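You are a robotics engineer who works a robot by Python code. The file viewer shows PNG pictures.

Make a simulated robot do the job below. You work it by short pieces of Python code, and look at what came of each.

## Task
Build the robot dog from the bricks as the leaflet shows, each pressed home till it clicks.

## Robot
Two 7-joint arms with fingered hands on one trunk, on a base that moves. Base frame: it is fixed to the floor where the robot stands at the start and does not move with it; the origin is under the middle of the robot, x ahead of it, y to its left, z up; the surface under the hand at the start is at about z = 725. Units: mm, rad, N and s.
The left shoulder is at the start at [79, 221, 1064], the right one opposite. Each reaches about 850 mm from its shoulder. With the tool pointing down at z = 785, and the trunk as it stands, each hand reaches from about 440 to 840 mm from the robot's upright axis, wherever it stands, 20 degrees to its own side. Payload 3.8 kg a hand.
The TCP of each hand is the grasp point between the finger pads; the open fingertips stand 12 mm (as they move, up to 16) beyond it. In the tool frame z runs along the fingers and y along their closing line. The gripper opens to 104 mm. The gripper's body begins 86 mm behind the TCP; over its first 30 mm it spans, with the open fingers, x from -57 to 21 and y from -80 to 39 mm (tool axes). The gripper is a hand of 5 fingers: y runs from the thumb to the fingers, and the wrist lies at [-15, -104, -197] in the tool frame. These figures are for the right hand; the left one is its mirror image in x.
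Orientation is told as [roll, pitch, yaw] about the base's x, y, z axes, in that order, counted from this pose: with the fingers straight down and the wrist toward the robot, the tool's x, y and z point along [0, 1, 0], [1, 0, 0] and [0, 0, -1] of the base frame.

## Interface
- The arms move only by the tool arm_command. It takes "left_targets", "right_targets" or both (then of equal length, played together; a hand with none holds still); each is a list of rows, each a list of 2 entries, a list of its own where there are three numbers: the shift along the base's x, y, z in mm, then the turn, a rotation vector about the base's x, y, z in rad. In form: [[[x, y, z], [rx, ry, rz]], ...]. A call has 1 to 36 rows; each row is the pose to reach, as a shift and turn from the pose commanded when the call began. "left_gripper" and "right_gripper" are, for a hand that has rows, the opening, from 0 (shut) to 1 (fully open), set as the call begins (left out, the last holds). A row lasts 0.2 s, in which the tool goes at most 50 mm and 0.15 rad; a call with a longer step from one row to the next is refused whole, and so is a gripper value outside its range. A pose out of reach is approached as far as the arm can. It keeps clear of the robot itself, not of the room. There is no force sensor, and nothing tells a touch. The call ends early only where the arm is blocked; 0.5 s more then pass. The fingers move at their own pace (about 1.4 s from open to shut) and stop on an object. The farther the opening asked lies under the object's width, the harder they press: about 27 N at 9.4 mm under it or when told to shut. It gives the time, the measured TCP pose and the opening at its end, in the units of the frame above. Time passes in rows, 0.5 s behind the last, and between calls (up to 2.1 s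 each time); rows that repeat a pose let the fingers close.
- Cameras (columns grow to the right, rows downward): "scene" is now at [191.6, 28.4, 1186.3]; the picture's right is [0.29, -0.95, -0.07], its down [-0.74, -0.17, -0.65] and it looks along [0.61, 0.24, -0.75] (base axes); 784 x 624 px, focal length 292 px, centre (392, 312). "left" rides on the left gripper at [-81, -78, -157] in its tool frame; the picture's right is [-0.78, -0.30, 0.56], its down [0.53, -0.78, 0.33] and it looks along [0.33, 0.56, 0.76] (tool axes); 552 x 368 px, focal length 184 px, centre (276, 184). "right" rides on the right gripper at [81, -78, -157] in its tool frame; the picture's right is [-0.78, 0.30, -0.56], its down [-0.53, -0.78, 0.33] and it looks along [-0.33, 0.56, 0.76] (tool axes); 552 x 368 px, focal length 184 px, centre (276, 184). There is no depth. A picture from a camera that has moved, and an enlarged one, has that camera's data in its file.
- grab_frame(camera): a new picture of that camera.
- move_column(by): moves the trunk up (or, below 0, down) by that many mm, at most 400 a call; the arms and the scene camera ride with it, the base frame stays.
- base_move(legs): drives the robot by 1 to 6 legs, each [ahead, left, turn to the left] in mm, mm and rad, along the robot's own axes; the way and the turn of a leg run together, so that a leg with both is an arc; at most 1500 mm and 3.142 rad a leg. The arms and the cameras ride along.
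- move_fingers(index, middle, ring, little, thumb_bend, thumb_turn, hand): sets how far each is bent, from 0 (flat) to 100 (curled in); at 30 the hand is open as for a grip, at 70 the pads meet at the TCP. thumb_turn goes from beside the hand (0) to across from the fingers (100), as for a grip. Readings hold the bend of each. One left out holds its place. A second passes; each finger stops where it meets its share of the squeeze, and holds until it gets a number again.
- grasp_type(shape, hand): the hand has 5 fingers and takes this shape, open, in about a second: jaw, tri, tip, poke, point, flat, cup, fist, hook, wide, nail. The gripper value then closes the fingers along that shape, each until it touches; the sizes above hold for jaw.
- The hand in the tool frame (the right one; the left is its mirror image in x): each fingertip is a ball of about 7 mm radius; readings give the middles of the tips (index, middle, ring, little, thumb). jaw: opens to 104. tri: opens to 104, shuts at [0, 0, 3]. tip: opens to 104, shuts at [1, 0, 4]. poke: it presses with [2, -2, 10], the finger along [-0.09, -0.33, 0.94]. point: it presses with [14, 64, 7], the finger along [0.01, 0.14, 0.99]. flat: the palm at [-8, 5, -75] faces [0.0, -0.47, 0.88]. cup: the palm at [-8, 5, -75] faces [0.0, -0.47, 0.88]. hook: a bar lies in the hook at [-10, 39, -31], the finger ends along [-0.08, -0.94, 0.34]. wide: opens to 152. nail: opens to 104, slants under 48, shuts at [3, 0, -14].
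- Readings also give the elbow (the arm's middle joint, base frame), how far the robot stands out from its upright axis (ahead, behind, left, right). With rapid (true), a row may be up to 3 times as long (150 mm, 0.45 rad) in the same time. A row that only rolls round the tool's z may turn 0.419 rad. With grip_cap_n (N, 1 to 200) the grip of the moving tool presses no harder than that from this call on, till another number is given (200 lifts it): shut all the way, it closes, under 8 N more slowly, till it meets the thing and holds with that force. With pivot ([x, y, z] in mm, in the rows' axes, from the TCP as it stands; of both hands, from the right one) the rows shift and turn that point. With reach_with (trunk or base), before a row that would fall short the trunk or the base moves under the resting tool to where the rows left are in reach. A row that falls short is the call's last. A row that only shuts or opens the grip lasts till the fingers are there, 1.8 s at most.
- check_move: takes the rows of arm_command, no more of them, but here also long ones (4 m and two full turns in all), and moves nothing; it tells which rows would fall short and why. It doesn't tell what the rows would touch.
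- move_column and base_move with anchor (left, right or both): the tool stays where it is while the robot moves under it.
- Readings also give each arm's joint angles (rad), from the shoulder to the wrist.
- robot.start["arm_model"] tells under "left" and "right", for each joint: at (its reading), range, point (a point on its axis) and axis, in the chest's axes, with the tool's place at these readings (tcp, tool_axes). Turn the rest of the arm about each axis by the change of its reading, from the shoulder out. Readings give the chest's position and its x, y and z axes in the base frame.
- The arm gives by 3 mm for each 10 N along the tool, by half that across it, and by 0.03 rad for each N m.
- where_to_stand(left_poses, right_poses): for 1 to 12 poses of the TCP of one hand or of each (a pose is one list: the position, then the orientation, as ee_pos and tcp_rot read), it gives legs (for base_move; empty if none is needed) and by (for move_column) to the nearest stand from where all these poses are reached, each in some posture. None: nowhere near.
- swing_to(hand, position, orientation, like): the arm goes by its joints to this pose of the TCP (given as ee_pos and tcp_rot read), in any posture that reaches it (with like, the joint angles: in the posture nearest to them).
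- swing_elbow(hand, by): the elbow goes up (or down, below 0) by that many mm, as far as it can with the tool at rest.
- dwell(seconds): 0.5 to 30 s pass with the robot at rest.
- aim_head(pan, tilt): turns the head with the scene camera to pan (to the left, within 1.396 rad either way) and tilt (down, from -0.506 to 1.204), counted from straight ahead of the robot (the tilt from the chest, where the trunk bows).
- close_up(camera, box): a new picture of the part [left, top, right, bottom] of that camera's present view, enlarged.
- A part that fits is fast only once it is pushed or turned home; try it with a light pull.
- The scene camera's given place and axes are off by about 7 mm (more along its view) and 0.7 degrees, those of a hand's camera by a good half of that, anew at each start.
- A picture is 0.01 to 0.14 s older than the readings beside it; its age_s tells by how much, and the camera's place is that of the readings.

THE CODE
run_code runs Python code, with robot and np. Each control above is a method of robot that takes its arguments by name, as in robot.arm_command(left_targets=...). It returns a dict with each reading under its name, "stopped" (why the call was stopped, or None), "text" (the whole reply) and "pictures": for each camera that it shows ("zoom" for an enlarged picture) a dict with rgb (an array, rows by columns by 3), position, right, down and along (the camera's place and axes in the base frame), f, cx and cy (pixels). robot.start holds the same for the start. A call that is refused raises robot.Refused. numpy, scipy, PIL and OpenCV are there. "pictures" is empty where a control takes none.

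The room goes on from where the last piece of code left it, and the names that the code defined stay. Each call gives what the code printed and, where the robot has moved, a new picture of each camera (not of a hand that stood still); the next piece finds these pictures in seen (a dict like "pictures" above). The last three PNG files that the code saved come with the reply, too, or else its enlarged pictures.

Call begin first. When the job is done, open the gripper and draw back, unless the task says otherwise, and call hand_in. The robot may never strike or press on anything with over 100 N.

Request:
begin()

```text
The code runs in /workdir/runs/start0.
clock: 0.0
left_ee_pos: [397.1, 333.5, 954.6]
left_tcp_rot: [0.0, 0.0, 0.0]
left_width: 103.6
left_shape: jaw
left_bend: [30.0, 30.0, 30.0, 30.0, 30.0, 97.0]
left_fingertips: [[-7.0, 58.2, 2.4], [10.8, 58.5, 4.0], [27.2, 60.0, -0.1], [42.9, 57.0, -19.2], [-0.2, -59.0, 2.0]]
left_joint angles: [0.293, 0.93, 0.56, 2.464, 1.131, -1.885, 0.464]
left_elbow: [113.0, 465.5, 903.5]
right_ee_pos: [559.1, 16.1, 1017.9]
right_tcp_rot: [0.0, -0.001, -0.001]
right_width: 103.6
right_shape: jaw
right_bend: [30.0, 30.0, 30.0, 30.0, 30.0, 97.0]
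right_fingertips: [[5.8, 58.2, 3.0], [-11.0, 59.0, 4.7], [-29.0, 59.2, -0.4], [-43.3, 57.7, -18.9], [0.1, -58.7, 2.2]]
right_joint angles: [1.531, 0.115, -0.799, 1.662, 0.576, -2.009, 0.918]
right_elbow: [365.5, -234.7, 1002.5]
trunk travel left (down, up): [-152.0, 305.0]
robot x, y, heading: [-0.5, -1.7, -0.001]
stands out: [635.0, 320.0, 543.0, 302.0]
chest position: [40.2, -1.2, 1073.0]
chest axes: [[0.9706, 0.0, -0.2406], [0.0, 1.0, -0.0001], [0.2406, 0.0001, 0.9706]]
head pan, tilt: [0.304, 0.623]
at 0 s; pictures: scene, right, left
```

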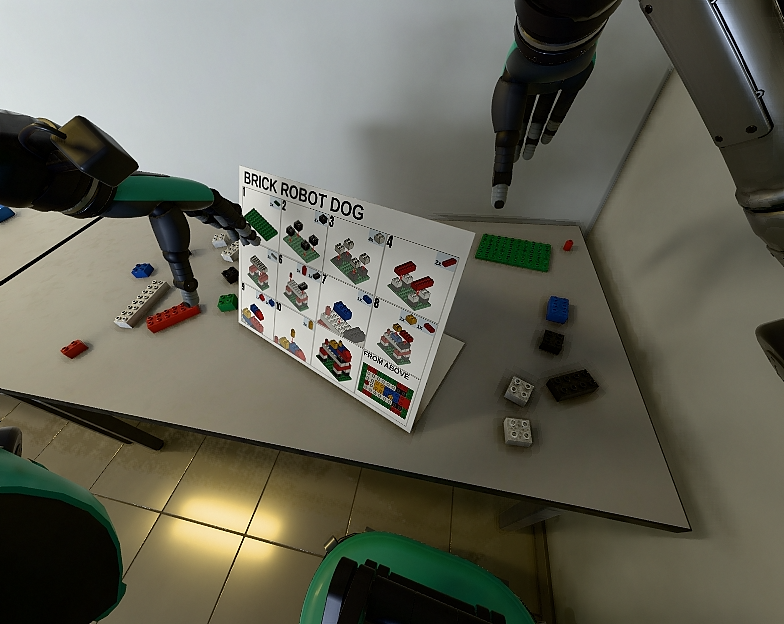

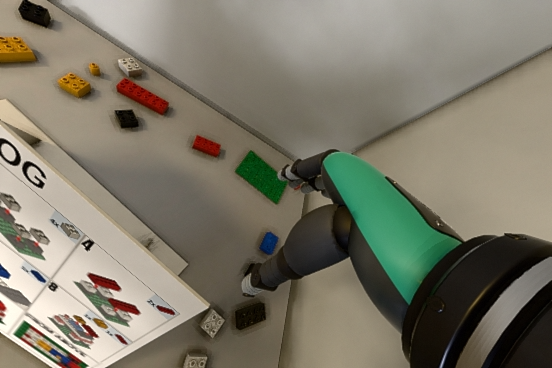

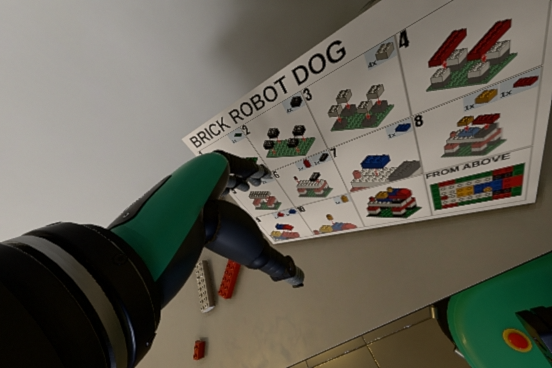

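```python
print(robot.start.keys())
print(robot.start["arm_model"])
r=robot.close_up(camera="scene", box=[230,150,490,440])
print(r['text'])
print({k:v for k,v in r['pictures']['zoom'].items() if k!='rgb'}, r['pictures']['zoom']['rgb'].shape)
```

```text
dict_keys(['stopped', 'text', 'clock', 'left_ee_pos', 'left_tcp_rot', 'left_width', 'left_shape', 'left_bend', 'left_fingertips', 'left_joint angles', 'left_elbow', 'right_ee_pos', 'right_tcp_rot', 'right_width', 'right_shape', 'right_bend', 'right_fingertips', 'right_joint angles', 'right_elbow', 'trunk travel left (down, up)', 'robot x, y, heading', 'stands out', 'chest position', 'chest axes', 'head pan, tilt', 'pictures', 'arm_model'])
{'left': {'at': [0.29322, 0.93061, 0.5606, 2.46388, 1.1308, -1.88496, 0.46408], 'range': [[-1.15192, 2.96706], [-0.40143, 2.56563], [-2.56563, 2.56563], [0.03491, 2.51327], [-2.86234, 2.86234], [-2.00713, 2.00713], [-3.00197, 3.00197]], 'point': [[39.6, 152.0, 0.2], [39.6, 221.0, 0.2], [54.8, 291.3, -49.9], [110.4, 464.6, -147.4], [160.6, 442.1, -53.2], [226.7, 347.1, 137.4], [269.4, 347.2, 102.8]], 'axis': [[0.0, -1.0, -0.0001], [0.9572, 0.0, 0.2893], [-0.1728, -0.802, 0.5717], [0.7054, -0.5059, -0.4964], [-0.2964, 0.4257, -0.8549], [-0.282, -0.8942, -0.3476], [-0.7763, -0.0002, 0.6304]], 'slides': [False, False, False, False, False, False, False], 'tcp': [375.5, 332.2, -28.9], 'tool_axes': [[-0.0001, 1.0, 0.0002], [0.9706, 0.0001, 0.2406], [0.2406, 0.0002, -0.9706]]}, 'right': {'at': [1.531, 0.11484, -0.79884, 1.66225, 0.57596, -2.00818, 0.91752], 'range': [[-1.15192, 2.96706], [-0.40143, 2.56563], [-2.56563, 2.56563], [0.03491, 2.51327], [-2.86234, 2.86234], [-2.00713, 2.00713], [-3.00197, 3.00197]], 'point': [[39.6, -152.2, 0.2], [39.7, -221.2, 0.2], [126.6, -231.2, -3.3], [332.8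, -233.6, 9.2], [364.2, -159.6, 82.8], [368.4, 0.8, 237.7], [411.0, 0.9, 203.0]], 'axis': [[0.0, -1.0, -0.0001], [-0.0396, 0.0001, -0.9992], [0.9926, -0.1146, -0.0393], [-0.0515, -0.693, 0.7191], [0.0185, 0.7193, 0.6945], [0.5007, -0.6079, 0.6163], [0.7762, 0.0001, -0.6305]], 'slides': [False, False, False, False, False, False, False], 'tcp': [517.2, 15.9, 71.4], 'tool_axes': [[0.0, 1.0, 0.0001], [0.9707, 0.0, 0.2404], [0.2404, 0.0001, -0.9707]]}}
2.15 times; it has an f, cx and cy of its own
{'position': array([ 191.6,   28.4, 1186.3]), 'right': array([ 0.2907, -0.9541, -0.0719]), 'down': array([-0.7354, -0.1747, -0.6547]), 'along': array([ 0.6121,  0.2432, -0.7524]), 'f': 627.3, 'cx': 460.9, 'cy': 348.6, 'age_s': 0.041} (624, 784, 3)
at 0 s; pictures: 002_zoom.png
```

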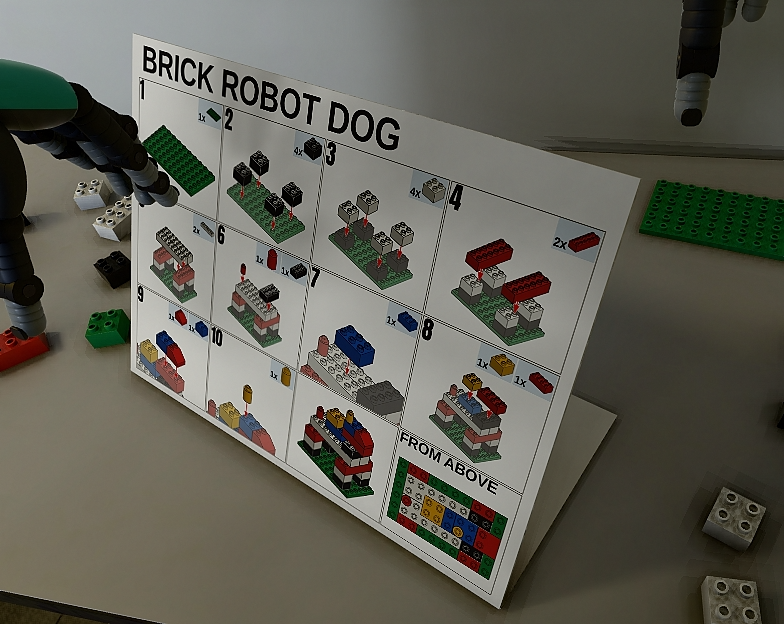

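```python
from PIL import Image
import cv2
def save(rgb,name):
    Image.fromarray(np.ascontiguousarray(rgb).astype(np.uint8)).save(name)
def zoom(cam,box,name=None):
    r=robot.close_up(camera=cam, box=box)
    p=r['pictures']['zoom']
    if name: save(p['rgb'],name)
    return p
a=zoom('scene',[235,175,355,275],'a.png')
b=zoom('scene',[325,210,465,330],'b.png')
c=zoom('scene',[305,325,430,425],'c.png')
```

```text
at 0 s; pictures: a.png, b.png, c.png
```

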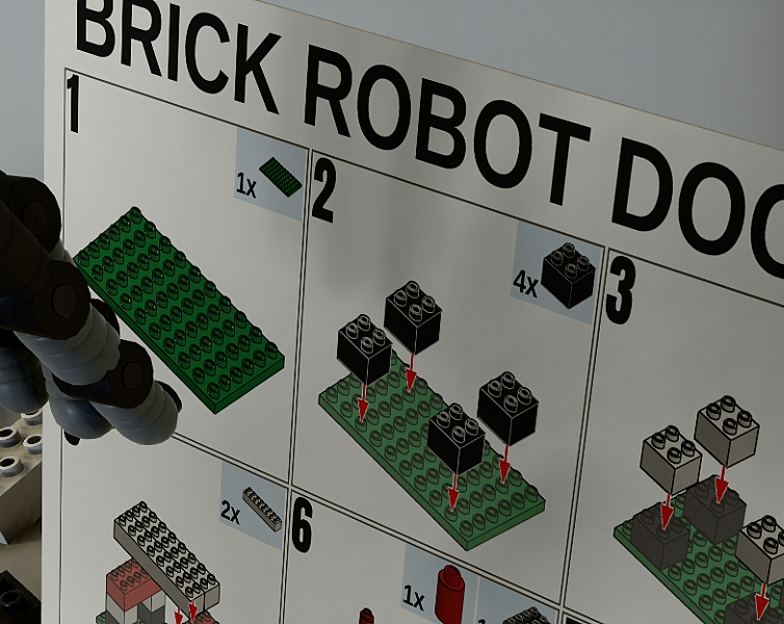

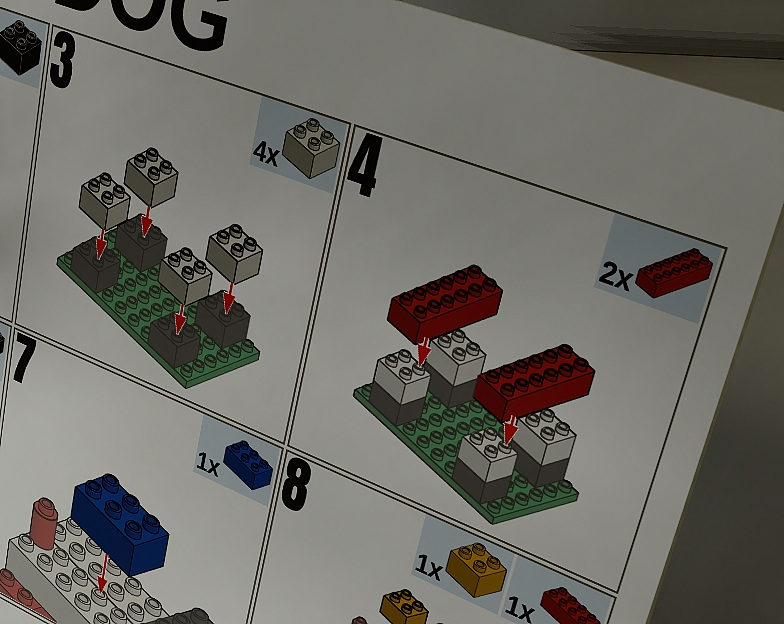

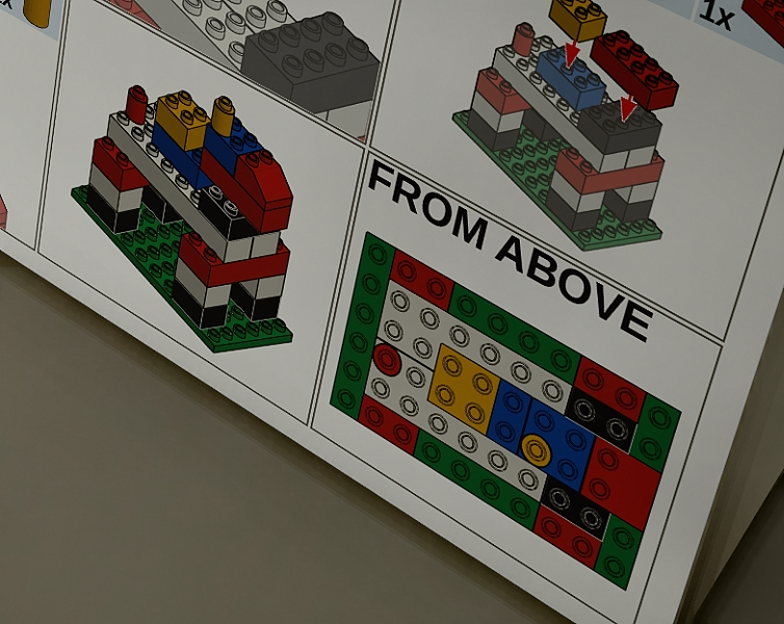

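```python
a=zoom('scene',[232,240,332,320],'a.png')
b=zoom('scene',[232,285,332,365],'b.png')
c=zoom('scene',[315,265,445,370],'c.png')
```

```text
at 0 s; pictures: a.png, b.png, c.png
```

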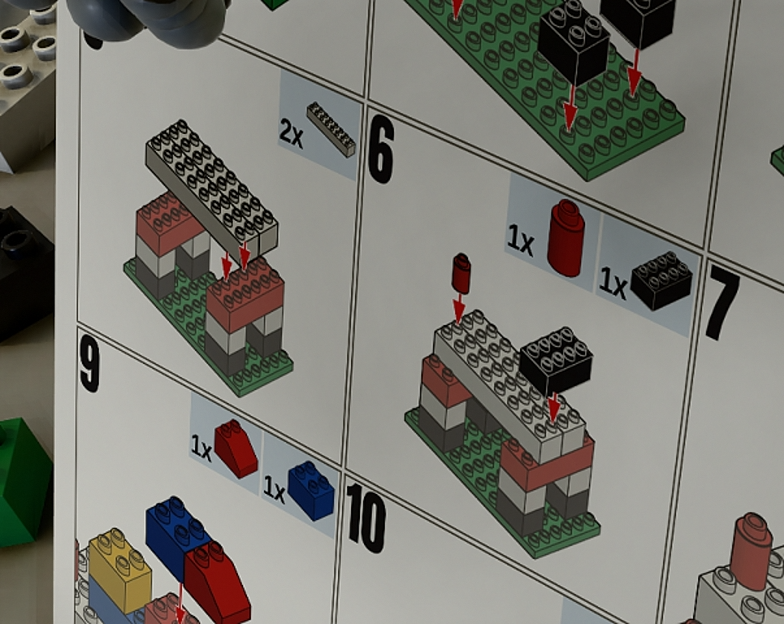

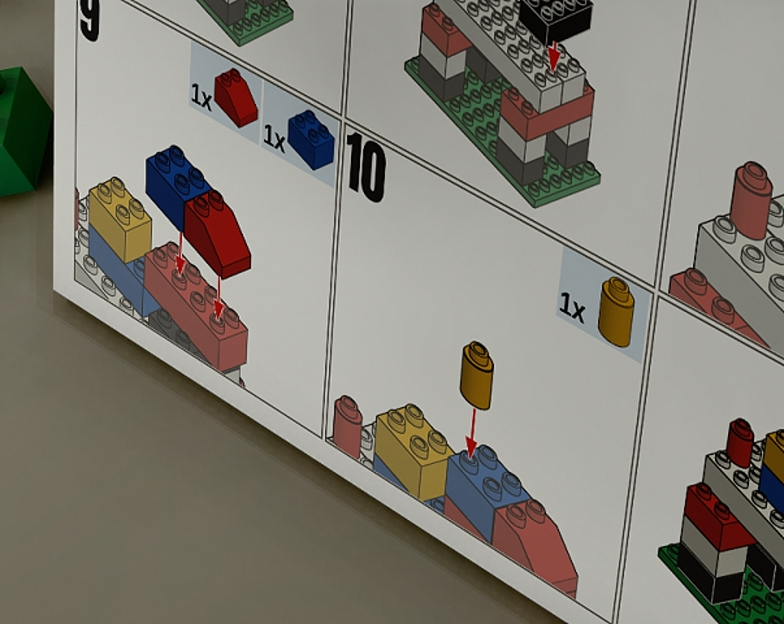

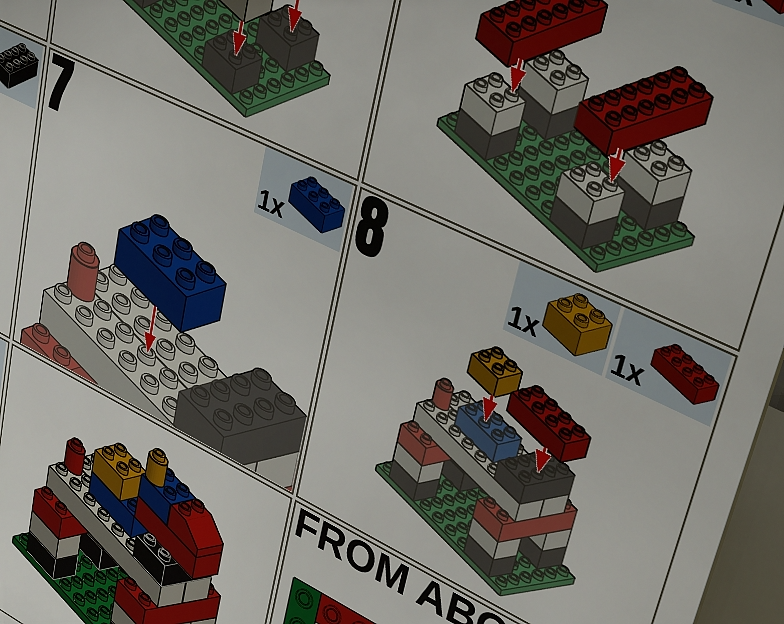

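```python
r=robot.aim_head(pan=0.9,tilt=0.5)
print(r['text'])
save(r['pictures']['scene']['rgb'],'a.png') if r['pictures'] else None
r=robot.aim_head(pan=-0.3,tilt=0.5)
print(r['pictures'].keys())
```

```text
clock: 1.4
left_ee_pos: [397.1, 333.5, 954.6]
left_tcp_rot: [0.0, 0.0, 0.0]
left_width: 103.6
left_shape: jaw
left_bend: [30.0, 30.0, 30.0, 30.0, 30.0, 97.0]
left_fingertips: [[-7.0, 58.2, 2.4], [10.8, 58.5, 4.0], [27.2, 60.0, -0.1], [42.9, 57.0, -19.2], [-0.2, -59.0, 2.0]]
left_joint angles: [0.293, 0.93, 0.56, 2.464, 1.131, -1.885, 0.464]
left_elbow: [113.0, 465.5, 903.5]
right_ee_pos: [559.1, 16.1, 1017.9]
right_tcp_rot: [0.0, -0.001, -0.001]
right_width: 103.6
right_shape: jaw
right_bend: [30.0, 30.0, 30.0, 30.0, 30.0, 97.0]
right_fingertips: [[5.8, 58.2, 3.0], [-11.0, 59.0, 4.7], [-29.0, 59.2, -0.4], [-43.3, 57.7, -18.9], [0.1, -58.7, 2.2]]
right_joint angles: [1.531, 0.115, -0.799, 1.662, 0.576, -2.009, 0.918]
right_elbow: [365.5, -234.7, 1002.5]
trunk travel left (down, up): [-152.0, 305.0]
robot x, y, heading: [-0.5, -1.7, -0.001]
stands out: [635.0, 320.0, 543.0, 302.0]
chest position: [40.2, -1.2, 1073.0]
chest axes: [[0.9706, 0.0, -0.2406], [0.0, 1.0, -0.0001], [0.2406, 0.0001, 0.9706]]
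head pan, tilt: [0.901, 0.501]
dict_keys([])
at 3 s; pictures: scene
```

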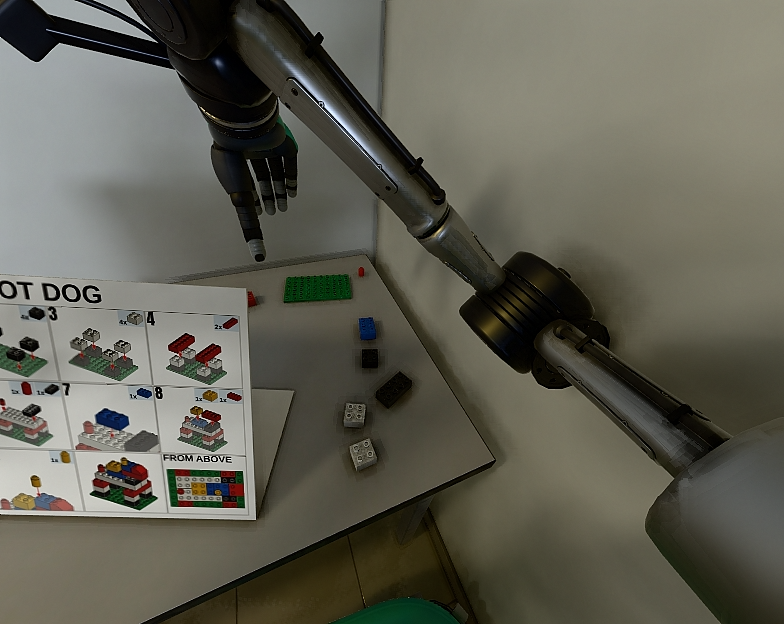

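```python
from scipy.spatial.transform import Rotation as Rot
def ray(p,u,v):
    d=np.array(p['along'])+np.array(p['right'])*(u-p['cx'])/p['f']+np.array(p['down'])*(v-p['cy'])/p['f']
    return np.array(p['position'],float), d/np.linalg.norm(d)
def hit(p,u,v,z=725.):
    o,d=ray(p,u,v); t=(z-o[2])/d[2]; return o+t*d
def proj(p,X):
    X=np.atleast_2d(np.array(X,float))-np.array(p['position'])
    z=X@np.array(p['along'])
    return np.stack([p['cx']+p['f']*(X@np.array(p['right']))/z,p['cy']+p['f']*(X@np.array(p['down']))/z],-1)
def grab(cam,name=None):
    r=robot.grab_frame(camera=cam); p=r['pictures'][cam]
    if name: save(p['rgb'],name)
    return p
np.set_printoptions(precision=2,suppress=True,linewidth=150)
s=seen['scene']
for n,uv in dict(near_right=(495,462),far_right=(364,254),near_l=(145,622),plate1=(288,277),plate2=(350,273),plate3=(352,296),plate4=(284,299),leaf_r=(256,519),leaf_back=(293,391),red1=(361,274),blue=(367,330),blk=(369,360),blk24=(394,390),w1=(355,415),w2=(363,455)).items():
    print(n,hit(s,*uv))
s0=robot.start['pictures']['scene']
for n,uv in dict(near_right=(691,527),far_right=(577,225),near_l=(0,391),plate1=(480,234),plate2=(552,243),plate3=(550,268),plate4=(474,256),leaf_r=(411,432),leaf_l=(240,322),leaf_back=(465,343)).items():
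    print(n,hit(s0,*uv))
robot.aim_head(pan=1.0,tilt=0.55)
p1=grab('scene','a.png')
```

```text
near_right [ 317.5  -271.09  725.  ]
far_right [ 966.11 -205.96  725.  ]
near_l [274.38 188.75 725.  ]
plate1 [886.18  20.21 725.  ]
plate2 [ 873.7  -145.08  725.  ]
plate3 [ 772.18 -131.02  725.  ]
plate4 [794.27  33.   725.  ]
leaf_r [339.25  80.92 725.  ]
leaf_back [525.14  25.03 725.  ]
red1 [ 863.16 -174.14  725.  ]
blue [ 646.07 -140.63  725.  ]
blk [ 562.07 -125.18  725.  ]
blk24 [ 482.21 -154.07  725.  ]
w1 [451.16 -73.9  725.  ]
w2 [382.32 -72.63 725.  ]
near_right [ 321.24 -276.18  725.  ]
far_right [ 969.38 -209.03  725.  ]
near_l [203.71 847.25 725.  ]
plate1 [882.21  29.88 725.  ]
plate2 [ 876.59 -144.81  725.  ]
plate3 [ 778.21 -136.51  725.  ]
plate4 [787.19  34.37 725.  ]
leaf_r [339.12  77.42 725.  ]
leaf_l [463.92 488.04 725.  ]
leaf_back [524.76  20.54 725.  ]
at 5 s; pictures: scene, a.png
```

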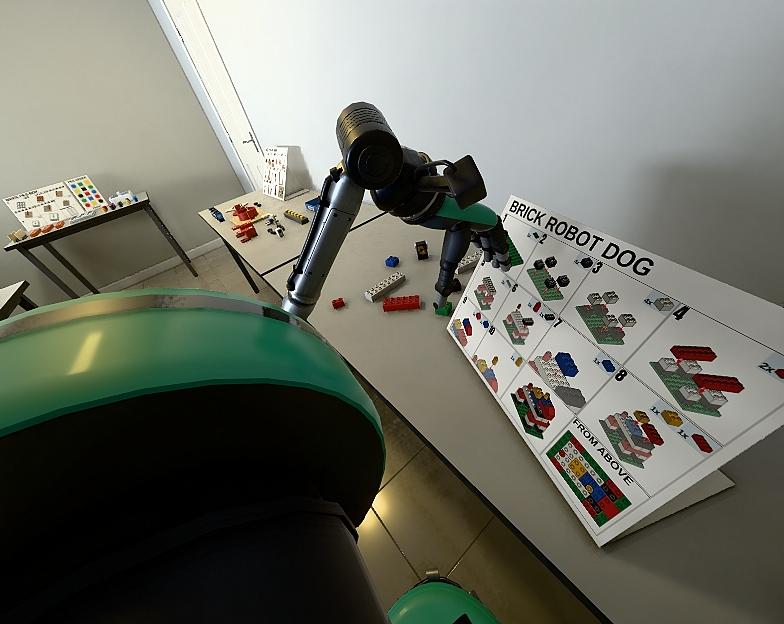

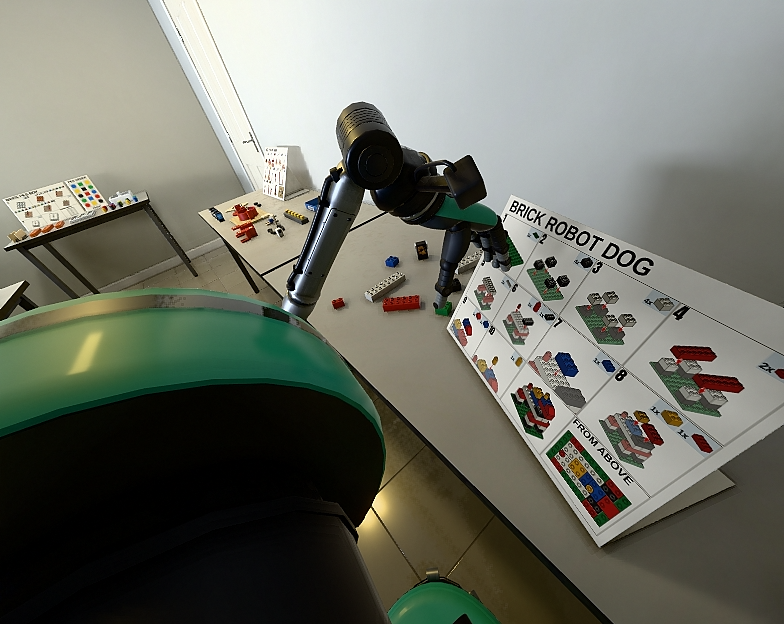

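```python
r=robot.move_column(by=300)
print(r['text'])
robot.aim_head(pan=0.4,tilt=0.9)
```

```text
clock: 9.4
left_ee_pos: [397.5, 333.0, 1253.1]
left_tcp_rot: [0.002, 0.003, 0.0]
left_width: 103.6
left_shape: jaw
left_bend: [30.0, 30.0, 30.0, 30.0, 30.0, 97.0]
left_fingertips: [[-7.0, 58.2, 2.4], [10.8, 58.5, 4.0], [27.2, 60.0, -0.1], [42.9, 57.0, -19.2], [-0.2, -59.0, 2.0]]
left_joint angles: [0.246, 0.997, 0.234, 2.264, 1.026, -1.74, 0.463]
left_elbow: [72.9, 470.7, 1238.8]
right_ee_pos: [559.6, 16.8, 1317.0]
right_tcp_rot: [0.005, 0.0, 0.004]
right_width: 103.6
right_shape: jaw
right_bend: [30.0, 30.0, 30.0, 30.0, 30.0, 97.0]
right_fingertips: [[5.8, 58.2, 3.0], [-11.0, 59.0, 4.7], [-29.0, 59.2, -0.4], [-43.3, 57.7, -18.9], [0.1, -58.7, 2.2]]
right_joint angles: [1.234, -0.026, -0.654, 1.389, 0.346, -1.868, 0.686]
right_elbow: [292.5, -192.8, 1303.1]
trunk travel left (down, up): [-452.0, 5.0]
robot x, y, heading: [-0.5, -1.7, -0.001]
stands out: [636.0, 320.0, 549.0, 302.0]
chest position: [-29.1, -0.2, 1379.9]
chest axes: [[1.0, 0.0, -0.0009], [0.0, 1.0, -0.0003], [0.0009, 0.0003, 1.0]]
head pan, tilt: [1.002, 0.55]
at 11 s; pictures: scene, right, left
```

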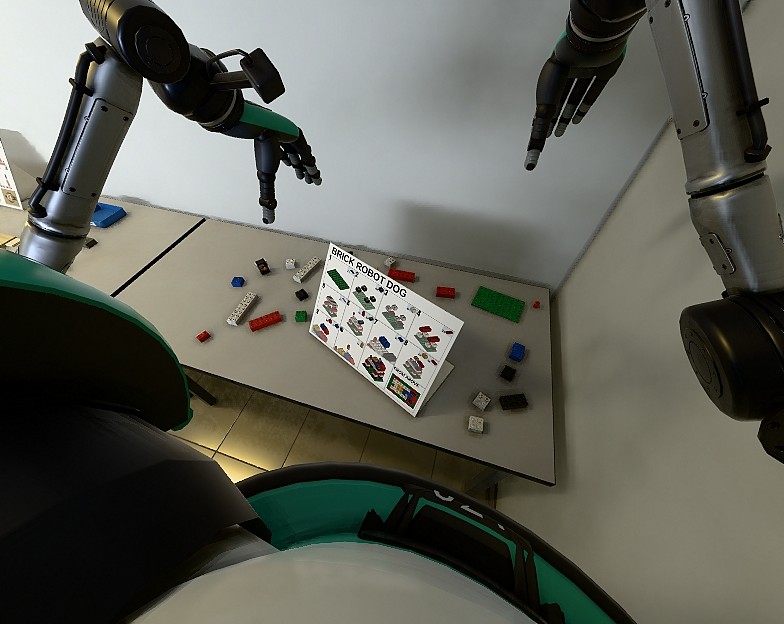

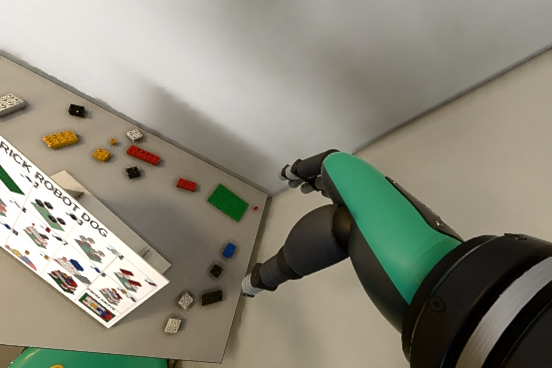

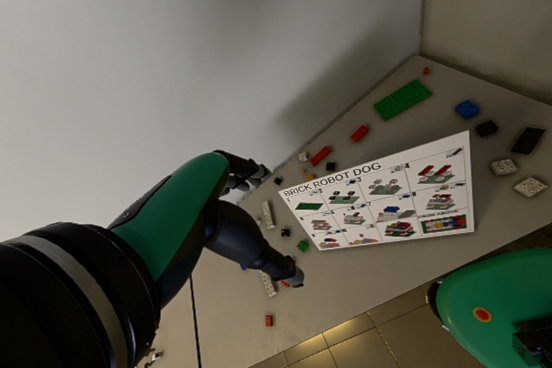

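```python
S1=seen['scene']; R1=seen['right']; L1=seen['left']
a=zoom('scene',[185,240,335,360],'a.png')
b=zoom('scene',[430,275,570,445],'b.png')
c=zoom('right',[0,70,280,240],'c.png')
Za,Zb,Zc=a,b,c
```

```text
at 11 s; pictures: a.png, b.png, c.png
```

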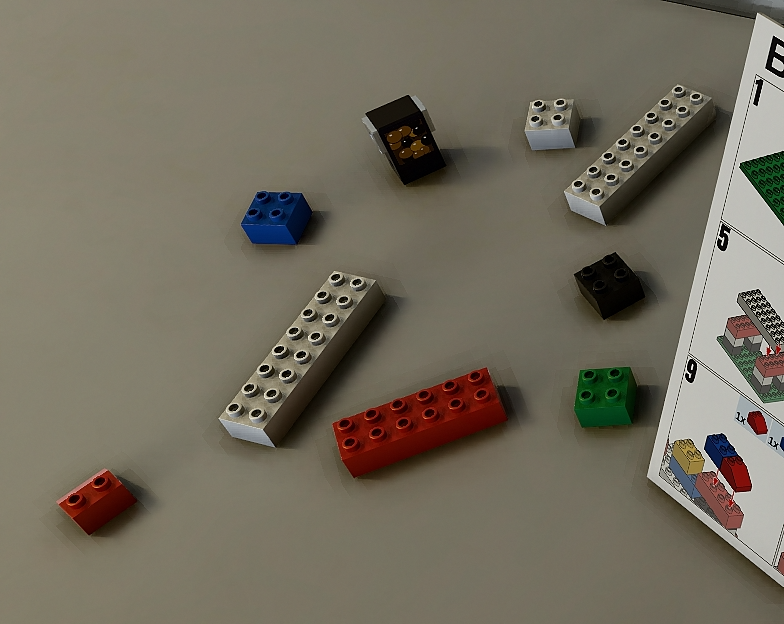

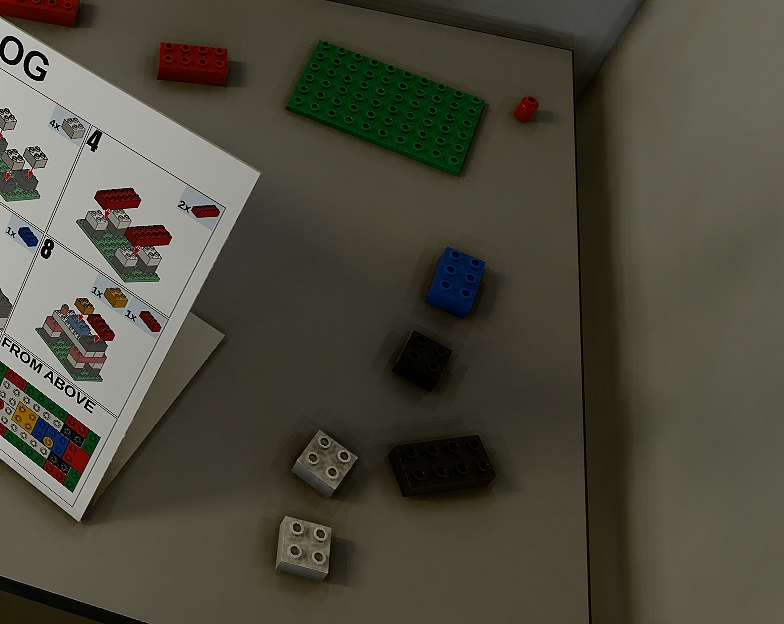

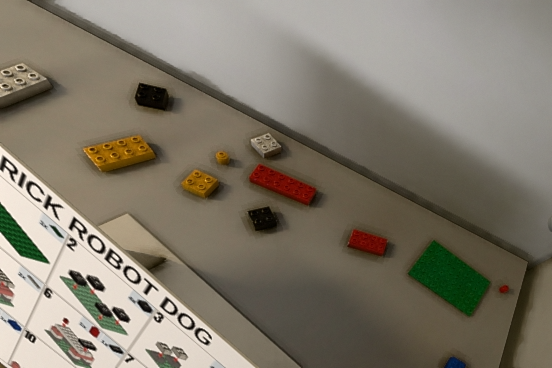

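```python
def tri(obs):
    A=np.zeros((3,3));b=np.zeros(3)
    for p,u,v in obs:
        o,d=ray(p,u,v);M=np.eye(3)-np.outer(d,d);A+=M;b+=M@o
    X=np.linalg.solve(A,b)
    res=[np.linalg.norm(np.cross(X-ray(p,u,v)[0],ray(p,u,v)[1])) for p,u,v in obs]
    return X,np.round(res,1)
for n,uv in dict(slope=(89,492),w28a=(296,348),blue22=(270,205),thing=(405,140),w22=(549,112),w28b=(640,142),blk=(604,272),grn=(603,385),red26=(416,408)).items():
    print(n,hit(Za,*uv,z=745))
for n,uv in dict(red24=(192,55),redround=(529,101),blue23=(459,272),blk=(423,354),blk24=(443,459),w1=(328,459),w2=(306,541)).items():
    print(n,hit(Zb,*uv,z=745))
print('plate',[hit(Zb,*uv,z=731) for uv in [(318,41),(485,98),(461,172),(286,105)]])
for n,uv in dict(blkA=(152,92),y24=(118,148),y22=(200,180),yr=(222,153),w=(265,141),red26=(285,182),blkB=(262,214),red24=(368,239)).items():
    print(n,hit(Zc,*uv,z=745))
print('leaf top L',tri([(s0,240,166),(S1,331,242),(L1,278,191)]))
print('leaf top R',tri([(s0,475,232),(S1,464,321),(L1,469,130),(R1,169,280)]))
print('leaf bot R',tri([(s0,411,432),(S1,415,416),(L1,474,232),(R1,108,327)]))
print('leaf bot L',tri([(s0,240,322),(S1,309,333),(L1,319,250)]))
print('leaf back',hit(Zc,128,212),hit(R1,171,266))
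print('table', [hit(S1,*uv) for uv in [(555,484),(550,288),(206,219),(112,296)]])
print('wall corner',tri([(S1,670,121),(s0,670,69)]))
print(S1['position'],s0['position'])
```

```text
slope [313.66 776.29 745.  ]
w28a [450.93 738.49 745.  ]
blue22 [546.83 843.74 745.  ]
thing [637.26 799.4  745.  ]
w22 [703.04 720.88 745.  ]
w28b [701.76 641.18 745.  ]
blk [584.17 593.   745.  ]
grn [502.35 538.75 745.  ]
red26 [441.43 636.1  745.  ]
red24 [791.62 129.93 745.  ]
redround [ 857.07 -173.73  745.  ]
blue23 [ 643.63 -139.93  745.  ]
blk [ 557.08 -124.61  745.  ]
blk24 [ 477.35 -151.45  745.  ]
w1 [444.83 -74.43 745.  ]
w2 [380.58 -72.74 745.  ]
plate [array([871.43,  22.46, 731.  ]), array([ 859.27, -138.86,  731.  ]), array([ 761.24, -130.14,  731.  ]), array([777.64,  32.28, 731.  ])]
blkA [809.09 531.55 745.  ]
y24 [702.59 492.39 745.  ]
y22 [719.31 391.38 745.  ]
yr [778.19 401.48 745.  ]
w [839.46 373.35 745.  ]
red26 [790.24 303.43 745.  ]
blkB [718.79 293.33 745.  ]
red24 [774.78 133.19 745.  ]
leaf top L (array([598.28, 434.57, 997.26]), array([0.8, 3.1, 2.6]))
leaf top R (array([475.26,  36.99, 998.65]), array([2.4, 3.8, 4. , 2.9]))
leaf bot R (array([332.86,  79.31, 743.24]), array([3.8, 3.3, 5.6, 4.3]))
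leaf bot L (array([458.85, 482.79, 729.23]), array([2.2, 2.3, 1.3]))
leaf back [631.34 427.15 725.  ] [505.45  21.23 725.  ]
table [array([ 320.53, -273.83,  725.  ]), array([ 967.78, -214.51,  725.  ]), array([ 810.44, 1260.85,  725.  ]), array([ 321.9 , 1215.58,  725.  ])]
wall corner (array([3152.95, -958.08,  663.15]), array([41.9, 41.9]))
[  74.7   31.5 1500.5] [ 191.6   28.4 1186.3]
at 11 s; pictures: none, as the robot has not moved
```

```python
AM=robot.start['arm_model']
R0=np.array([[0,1,0],[1,0,0],[0,0,-1]],float).T
def rpy2R(rpy): return Rot.from_euler('xyz',rpy).as_matrix()@R0
def R2rpy(R): return Rot.from_matrix(R@R0.T).as_euler('xyz')
def rv(v): return Rot.from_rotvec(np.array(v,float)).as_matrix()
def fk_chest(hand,q):
    m=AM[hand]; R=np.eye(3); t=np.zeros(3); pts=[]; axs=[]
    for i in range(7):
        p=np.array(m['point'][i]); a=np.array(m['axis'][i]); a=a/np.linalg.norm(a)
        pts.append(R@p+t); axs.append(R@a)
        Ri=rv(a*(q[i]-m['at'][i])); ti=p-Ri@p
        t=R@ti+t; R=R@Ri
    Rt=np.array(m['tool_axes']).T
    return R@np.array(m['tcp'])+t, R@Rt, np.array(pts), np.array(axs)
def chest(st): return np.array(st['chest position']), np.array(st['chest axes']).T
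def fk(hand,q,ch):
    c,C=ch; p,R,pts,axs=fk_chest(hand,q)
    return C@p+c, C@R, pts@C.T+c, axs@C.T
def state():
    return robot.dwell(seconds=0.5)
st=state()
for h in ['left','right']:
    p,R,pts,_=fk(h,st[h+'_joint angles'],chest(st))
    print(p,R2rpy(R),st[h+'_ee_pos'],st[h+'_elbow']);print(pts)
g=robot.grab_frame(camera='scene'); print(g.keys()); print(g['text'])
a=zoom('scene',[465,280,545,330],'a.png')
print(robot.check_move(right_targets=[[[0,0,-100],[0,0,0]]])['text'])
print(robot.where_to_stand(right_poses=[[719,293,745,0,0,0]])['text'])
```

```text
[ 397.4   331.44 1255.87] [ 0.  0. -0.] [397.4, 333.2, 1254.9] [76.3, 468.8, 1235.2]
[[  10.2   151.6  1380.06]
 [  10.2   220.6  1380.05]
 [  21.99  294.26 1334.03]
 [  75.8   469.7  1239.39]
 [ 159.12  444.85 1305.27]
 [ 293.6   346.41 1453.41]
 [ 326.59  346.48 1409.45]]
[ 559.43   15.13 1319.87] [ 0.01 -0.    0.  ] [560.1, 14.6, 1318.7] [292.5, -192.8, 1303.1]
[[  10.2  -152.6  1380.09]
 [  10.3  -221.6  1380.07]
 [  92.92 -219.29 1351.23]
 [ 293.24 -196.04 1306.35]
 [ 362.65 -135.37 1364.49]
 [ 454.81   -1.13 1516.89]
 [ 487.87   -0.75 1473.  ]]
dict_keys(['stopped', 'text', 'taken', 'pictures'])
taken
every row is in reach
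right fingertips at the last pose, as now bent (base frame): [[617.0, 22.0, 1215.0], [618.0, 5.0, 1214.0], [618.0, -12.0, 1218.0], [616.0, -27.0, 1237.0], [500.0, 16.0, 1216.0]]
legs: [[75.0, 225.0, 0.0]]
by: -400.0
at 11 s; pictures: scene, a.png
```

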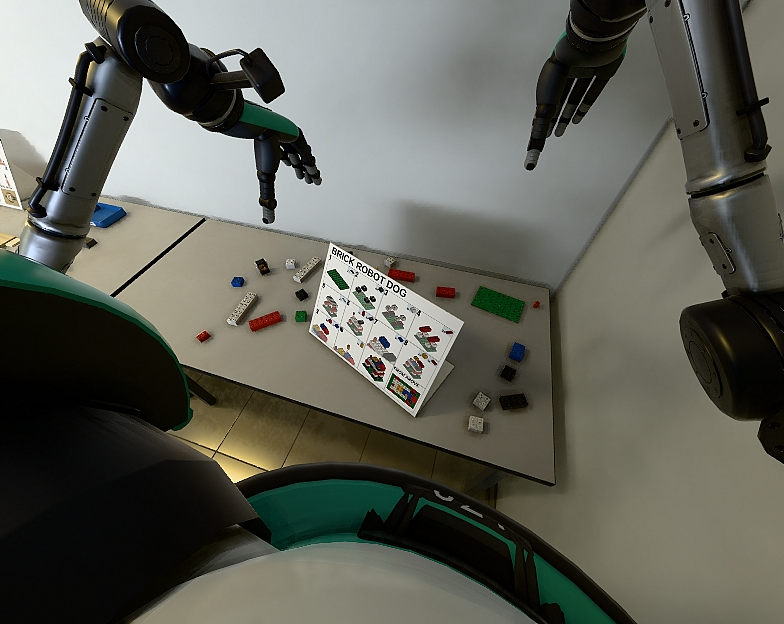

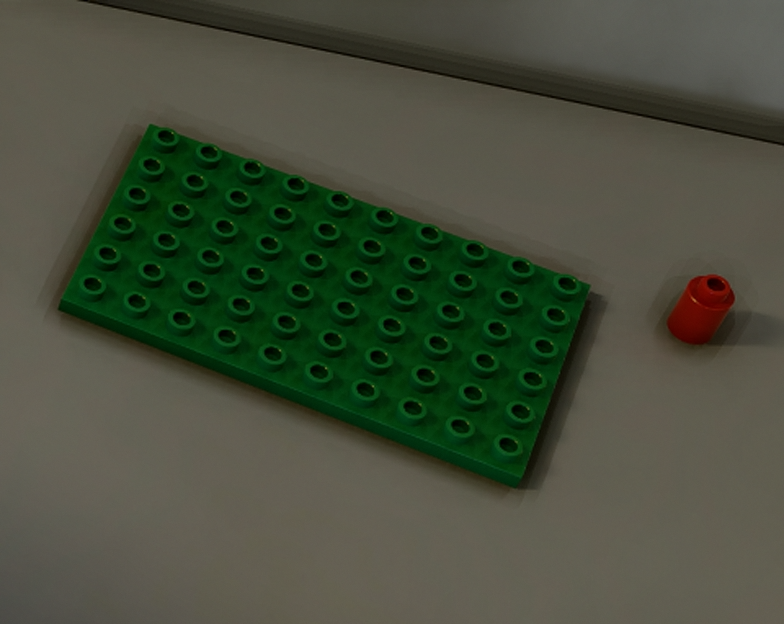

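```python
L0=robot.start['pictures']['left']; R0p=robot.start['pictures']['right']
print('estop',tri([(L0,516,340),(L1,482,314)]))
print('front knob',tri([(L0,433,312),(L1,431,296),(s0,330,544)]))
# wall corner: vertical line intersect, horizontal bearings
def bearing(p,u,v):
    o,d=ray(p,u,v); return o[:2],d[:2]/np.linalg.norm(d[:2])
def tri2(obs):
    A=np.zeros((2,2));b=np.zeros(2)
    for p,u,v in obs:
        o,d=bearing(p,u,v);M=np.eye(2)-np.outer(d,d);A+=M;b+=M@o
    return np.linalg.solve(A,b)
print('corner',tri2([(S1,610,207),(s0,630,145),(L1,421,20),(R1,400,130),(R0p,450,95)]))
print('floor/right wall',hit(s0,550,600,0),hit(s0,544,530,0),hit(s,440,540,0),hit(s,475,610,0))
robot.aim_head(pan=1.39,tilt=0.3)
a=grab('scene','a.png')
robot.aim_head(pan=0,tilt=1.2)
```

```text
estop (array([ 90.31, 143.52, 279.5 ]), array([1.9, 1.9]))
front knob (array([170.8 , 268.23, 197.05]), array([10.4, 13.3,  6.9]))
corner [ 973.62 -238.78]
floor/right wall [ 227.15 -339.93    0.  ] [ 389.74 -328.51    0.  ] [ 331.83 -326.2     0.  ] [ 152.1  -358.92    0.  ]
at 15 s; pictures: scene, a.png
```

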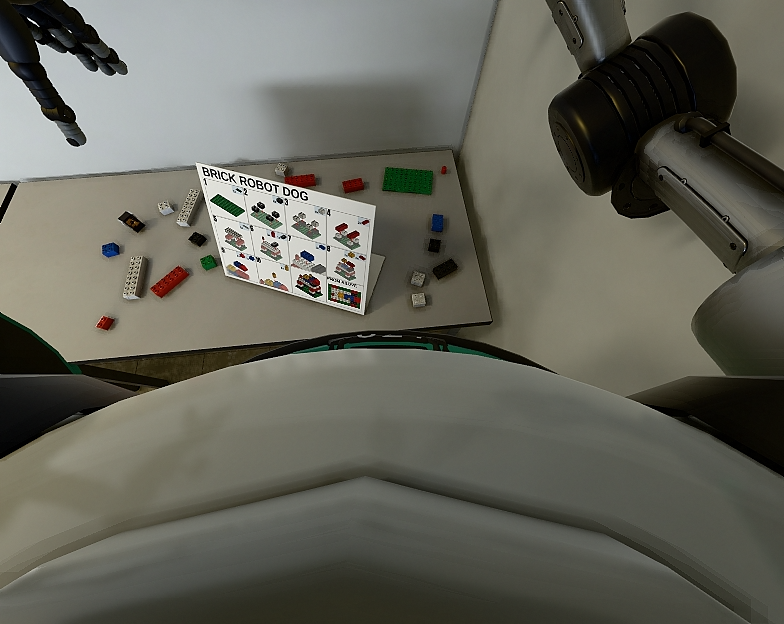

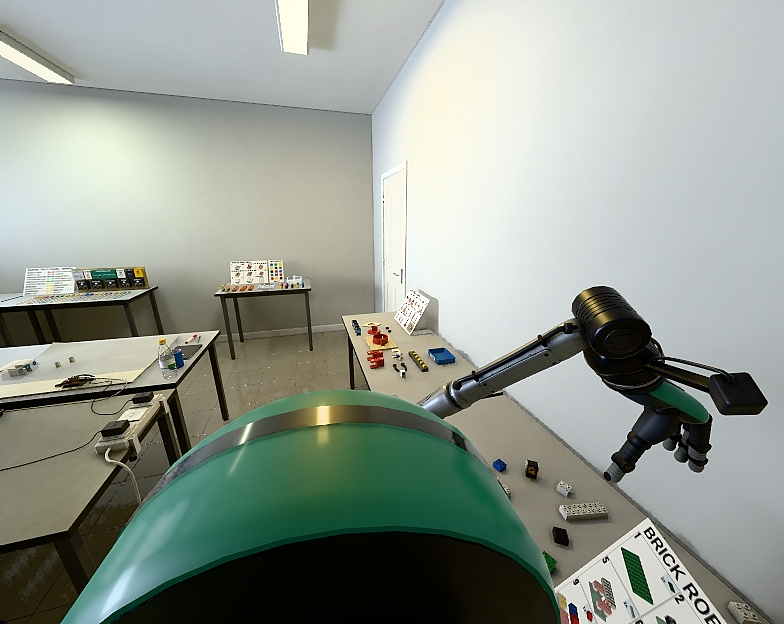

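```python
for uv in [(68,532),(0,548),(163,397),(219,331),(0,348)]: print(hit(a,*uv,z=725), hit(a,*uv,z=800))
S2=seen['scene']
# rectify leaflet 'from above'
r=robot.aim_head(pan=0.0,tilt=0.7)
p=grab('scene')
TL,TR,BR,BL=np.array([598,435,998.]),np.array([475,37,998.]),np.array([337,78,728.]),np.array([460,483,728.])
print(proj(p,[TL,TR,BR,BL]))
def leafpt(a,b): return TL+(TR-TL)*a+(BL-TL)*b
uv=proj(p,[leafpt(.5,.68),leafpt(1,.68),leafpt(1,1),leafpt(.5,1)])
box=[int(uv[:,0].min()-3),int(uv[:,1].min()-3),int(uv[:,0].max()+3),int(uv[:,1].max()+3)]
z=zoom('scene',box)
src=proj(z,[leafpt(.5,.66),leafpt(1.02,.66),leafpt(1.02,1.02),leafpt(.5,1.02)]).astype(np.float32)
H=cv2.getPerspectiveTransform(src,np.float32([[0,0],[1080,0],[1080,560],[0,560]]))
save(cv2.warpPerspective(z['rgb'],H,(1080,560),flags=cv2.INTER_CUBIC),'a.png')
```

```text
[-766.47  852.13  725.  ] [-695.64  784.26  800.  ]
[-908.73  835.85  725.  ] [-825.08  769.45  800.  ]
[-870.1  1540.23  725.  ] [-789.93 1410.3   800.  ]
[-938.95 2479.23  725.  ] [-852.57 2264.6   800.  ]
[-2299.66  2401.54   725.  ] [-2090.55  2193.91   800.  ]
[[216.15 340.57]
 [374.69 381.56]
 [359.28 498.29]
 [213.76 447.02]]
at 16 s; pictures: scene, a.png
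```

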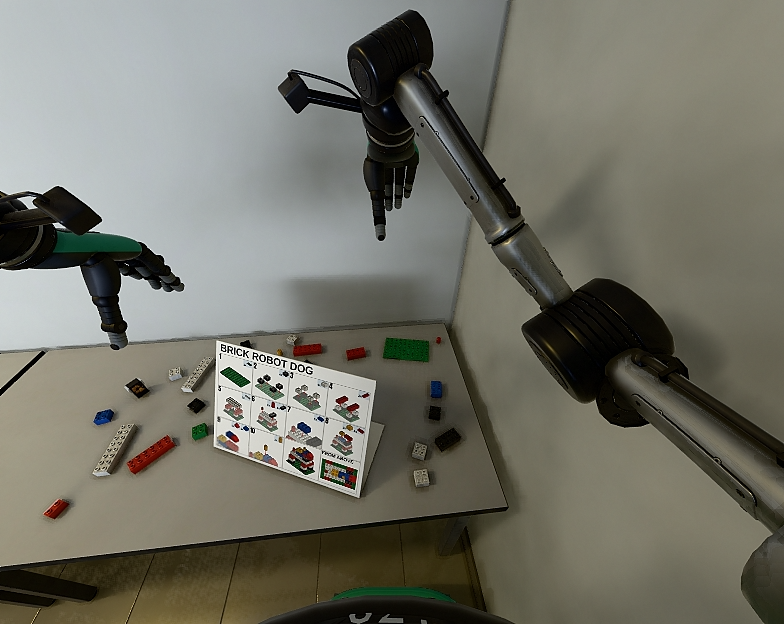

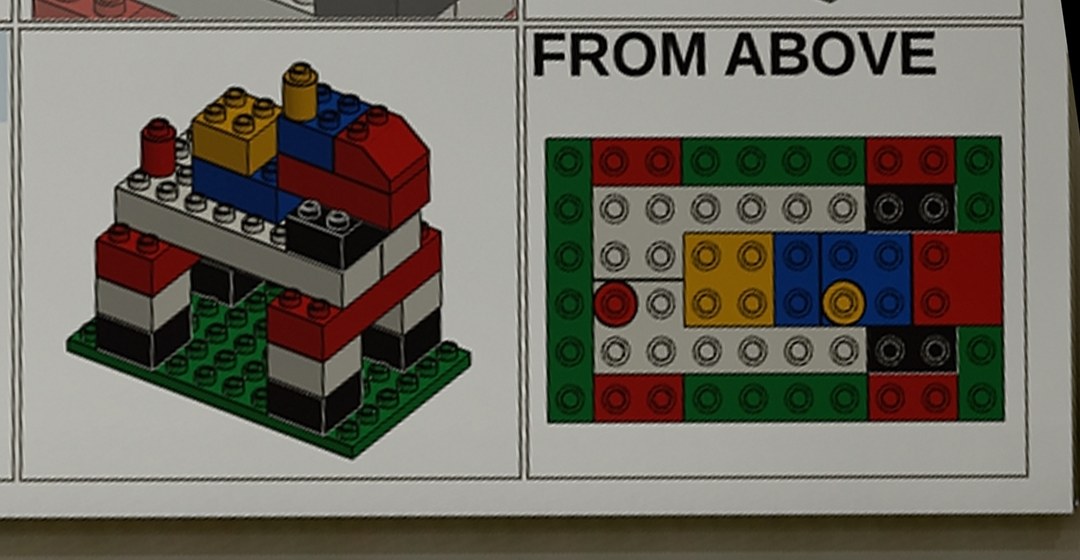

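```python
def pose(st): return np.array(st['robot x, y, heading'])
def goto_base(x,y,h,st=None,**kw):
    st=st or state(); x0,y0,h0=pose(st)
    d=np.array([x-x0,y-y0]); c,s_=np.cos(h0),np.sin(h0)
    a,l=c*d[0]+s_*d[1],-s_*d[0]+c*d[1]
    legs=[]
    if np.hypot(a,l)>3: legs.append([float(a),float(l),0.])
    if abs(h-h0)>0.01: legs.append([0.,0.,float(h-h0)])
    r=robot.base_move(legs=legs,**kw)
    print('base',r['robot x, y, heading'],r['stopped'],r['stands out'])
    return r
r=goto_base(-150,850,0.103)
CH=[]
def rec(st):
    x,y,h=pose(st); Rz=rv([0,0,h]); c,C=chest(st)
    cl=Rz.T@(c-np.array([x,y,0])); Cl=Rz.T@C
    CH.append((cl[2],cl[0],np.arctan2(-Cl[2,0],Cl[0,0]))); print(CH[-1],st['stands out'],st['trunk travel left (down, up)'],st['stopped'])
rec(r)
for k in range(5):
    r=robot.move_column(by=-60); rec(r)
robot.aim_head(pan=0,tilt=0.6)
print(r['text'])
```

```text
base [-149.7, 854.8, 0.111] None [635.0, 343.0, 550.0, 342.0]
(np.float64(1378.7), np.float64(-33.847075270877255), np.float64(0.00029999611365104904)) [635.0, 343.0, 550.0, 342.0] [-449.0, 7.0] None
(np.float64(1319.0), np.float64(-29.73907573725896), np.float64(0.013500795699895783)) [635.0, 343.0, 554.0, 342.0] [-389.0, 67.0] None
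(np.float64(1257.7), np.float64(-20.893537515840553), np.float64(0.0443164298020467)) [635.0, 343.0, 556.0, 342.0] [-329.0, 127.0] None
(np.float64(1200.4), np.float64(-8.01754030212004), np.float64(0.09051865902130694)) [635.0, 343.0, 555.0, 342.0] [-269.0, 187.0] None
(np.float64(1136.1), np.float64(13.759691633381653), np.float64(0.1604954013085573)) [636.0, 343.0, 552.0, 342.0] [-209.0, 247.0] None
(np.float64(1071.2), np.float64(36.66276483556788), np.float64(0.2459735095654293)) [657.0, 343.0, 549.0, 342.0] [-149.0, 307.0] None
clock: 30.9
left_ee_pos: [203.4, 1228.3, 955.3]
left_tcp_rot: [-0.001, 0.001, 0.112]
left_width: 103.6
left_shape: jaw
left_bend: [30.0, 30.0, 30.0, 30.0, 30.0, 97.0]
left_fingertips: [[-7.0, 58.2, 2.4], [10.8, 58.5, 4.0], [27.2, 60.0, -0.1], [42.9, 57.0, -19.2], [-0.2, -59.0, 2.0]]
left_joint angles: [0.278, 0.967, 0.583, 2.461, 1.166, -1.868, 0.483]
left_elbow: [-99.9, 1335.3, 913.4]
right_ee_pos: [419.7, 933.4, 968.5]
right_tcp_rot: [0.0, 0.077, 0.111]
right_width: 103.6
right_shape: jaw
right_bend: [30.0, 30.0, 30.0, 30.0, 30.0, 97.0]
right_fingertips: [[5.8, 58.2, 3.0], [-11.0, 59.0, 4.7], [-29.0, 59.2, -0.4], [-43.3, 57.7, -18.9], [0.1, -58.7, 2.2]]
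right_joint angles: [1.147, -0.412, -0.291, 1.58, -0.302, -2.012, 0.291]
right_elbow: [160.1, 791.3, 915.4]
trunk travel left (down, up): [-149.0, 307.0]
robot x, y, heading: [-149.7, 854.8, 0.111]
stands out: [657.0, 343.0, 549.0, 342.0]
chest position: [-113.1, 857.4, 1071.2]
chest axes: [[0.9639, 0.1077, -0.2435], [-0.111, 0.9938, 0.0], [0.242, 0.0271, 0.9699]]
head pan, tilt: [0.0, 0.7]
the right hand was carried 17.0 mm aside
at 32 s; pictures: scene, right, left
```

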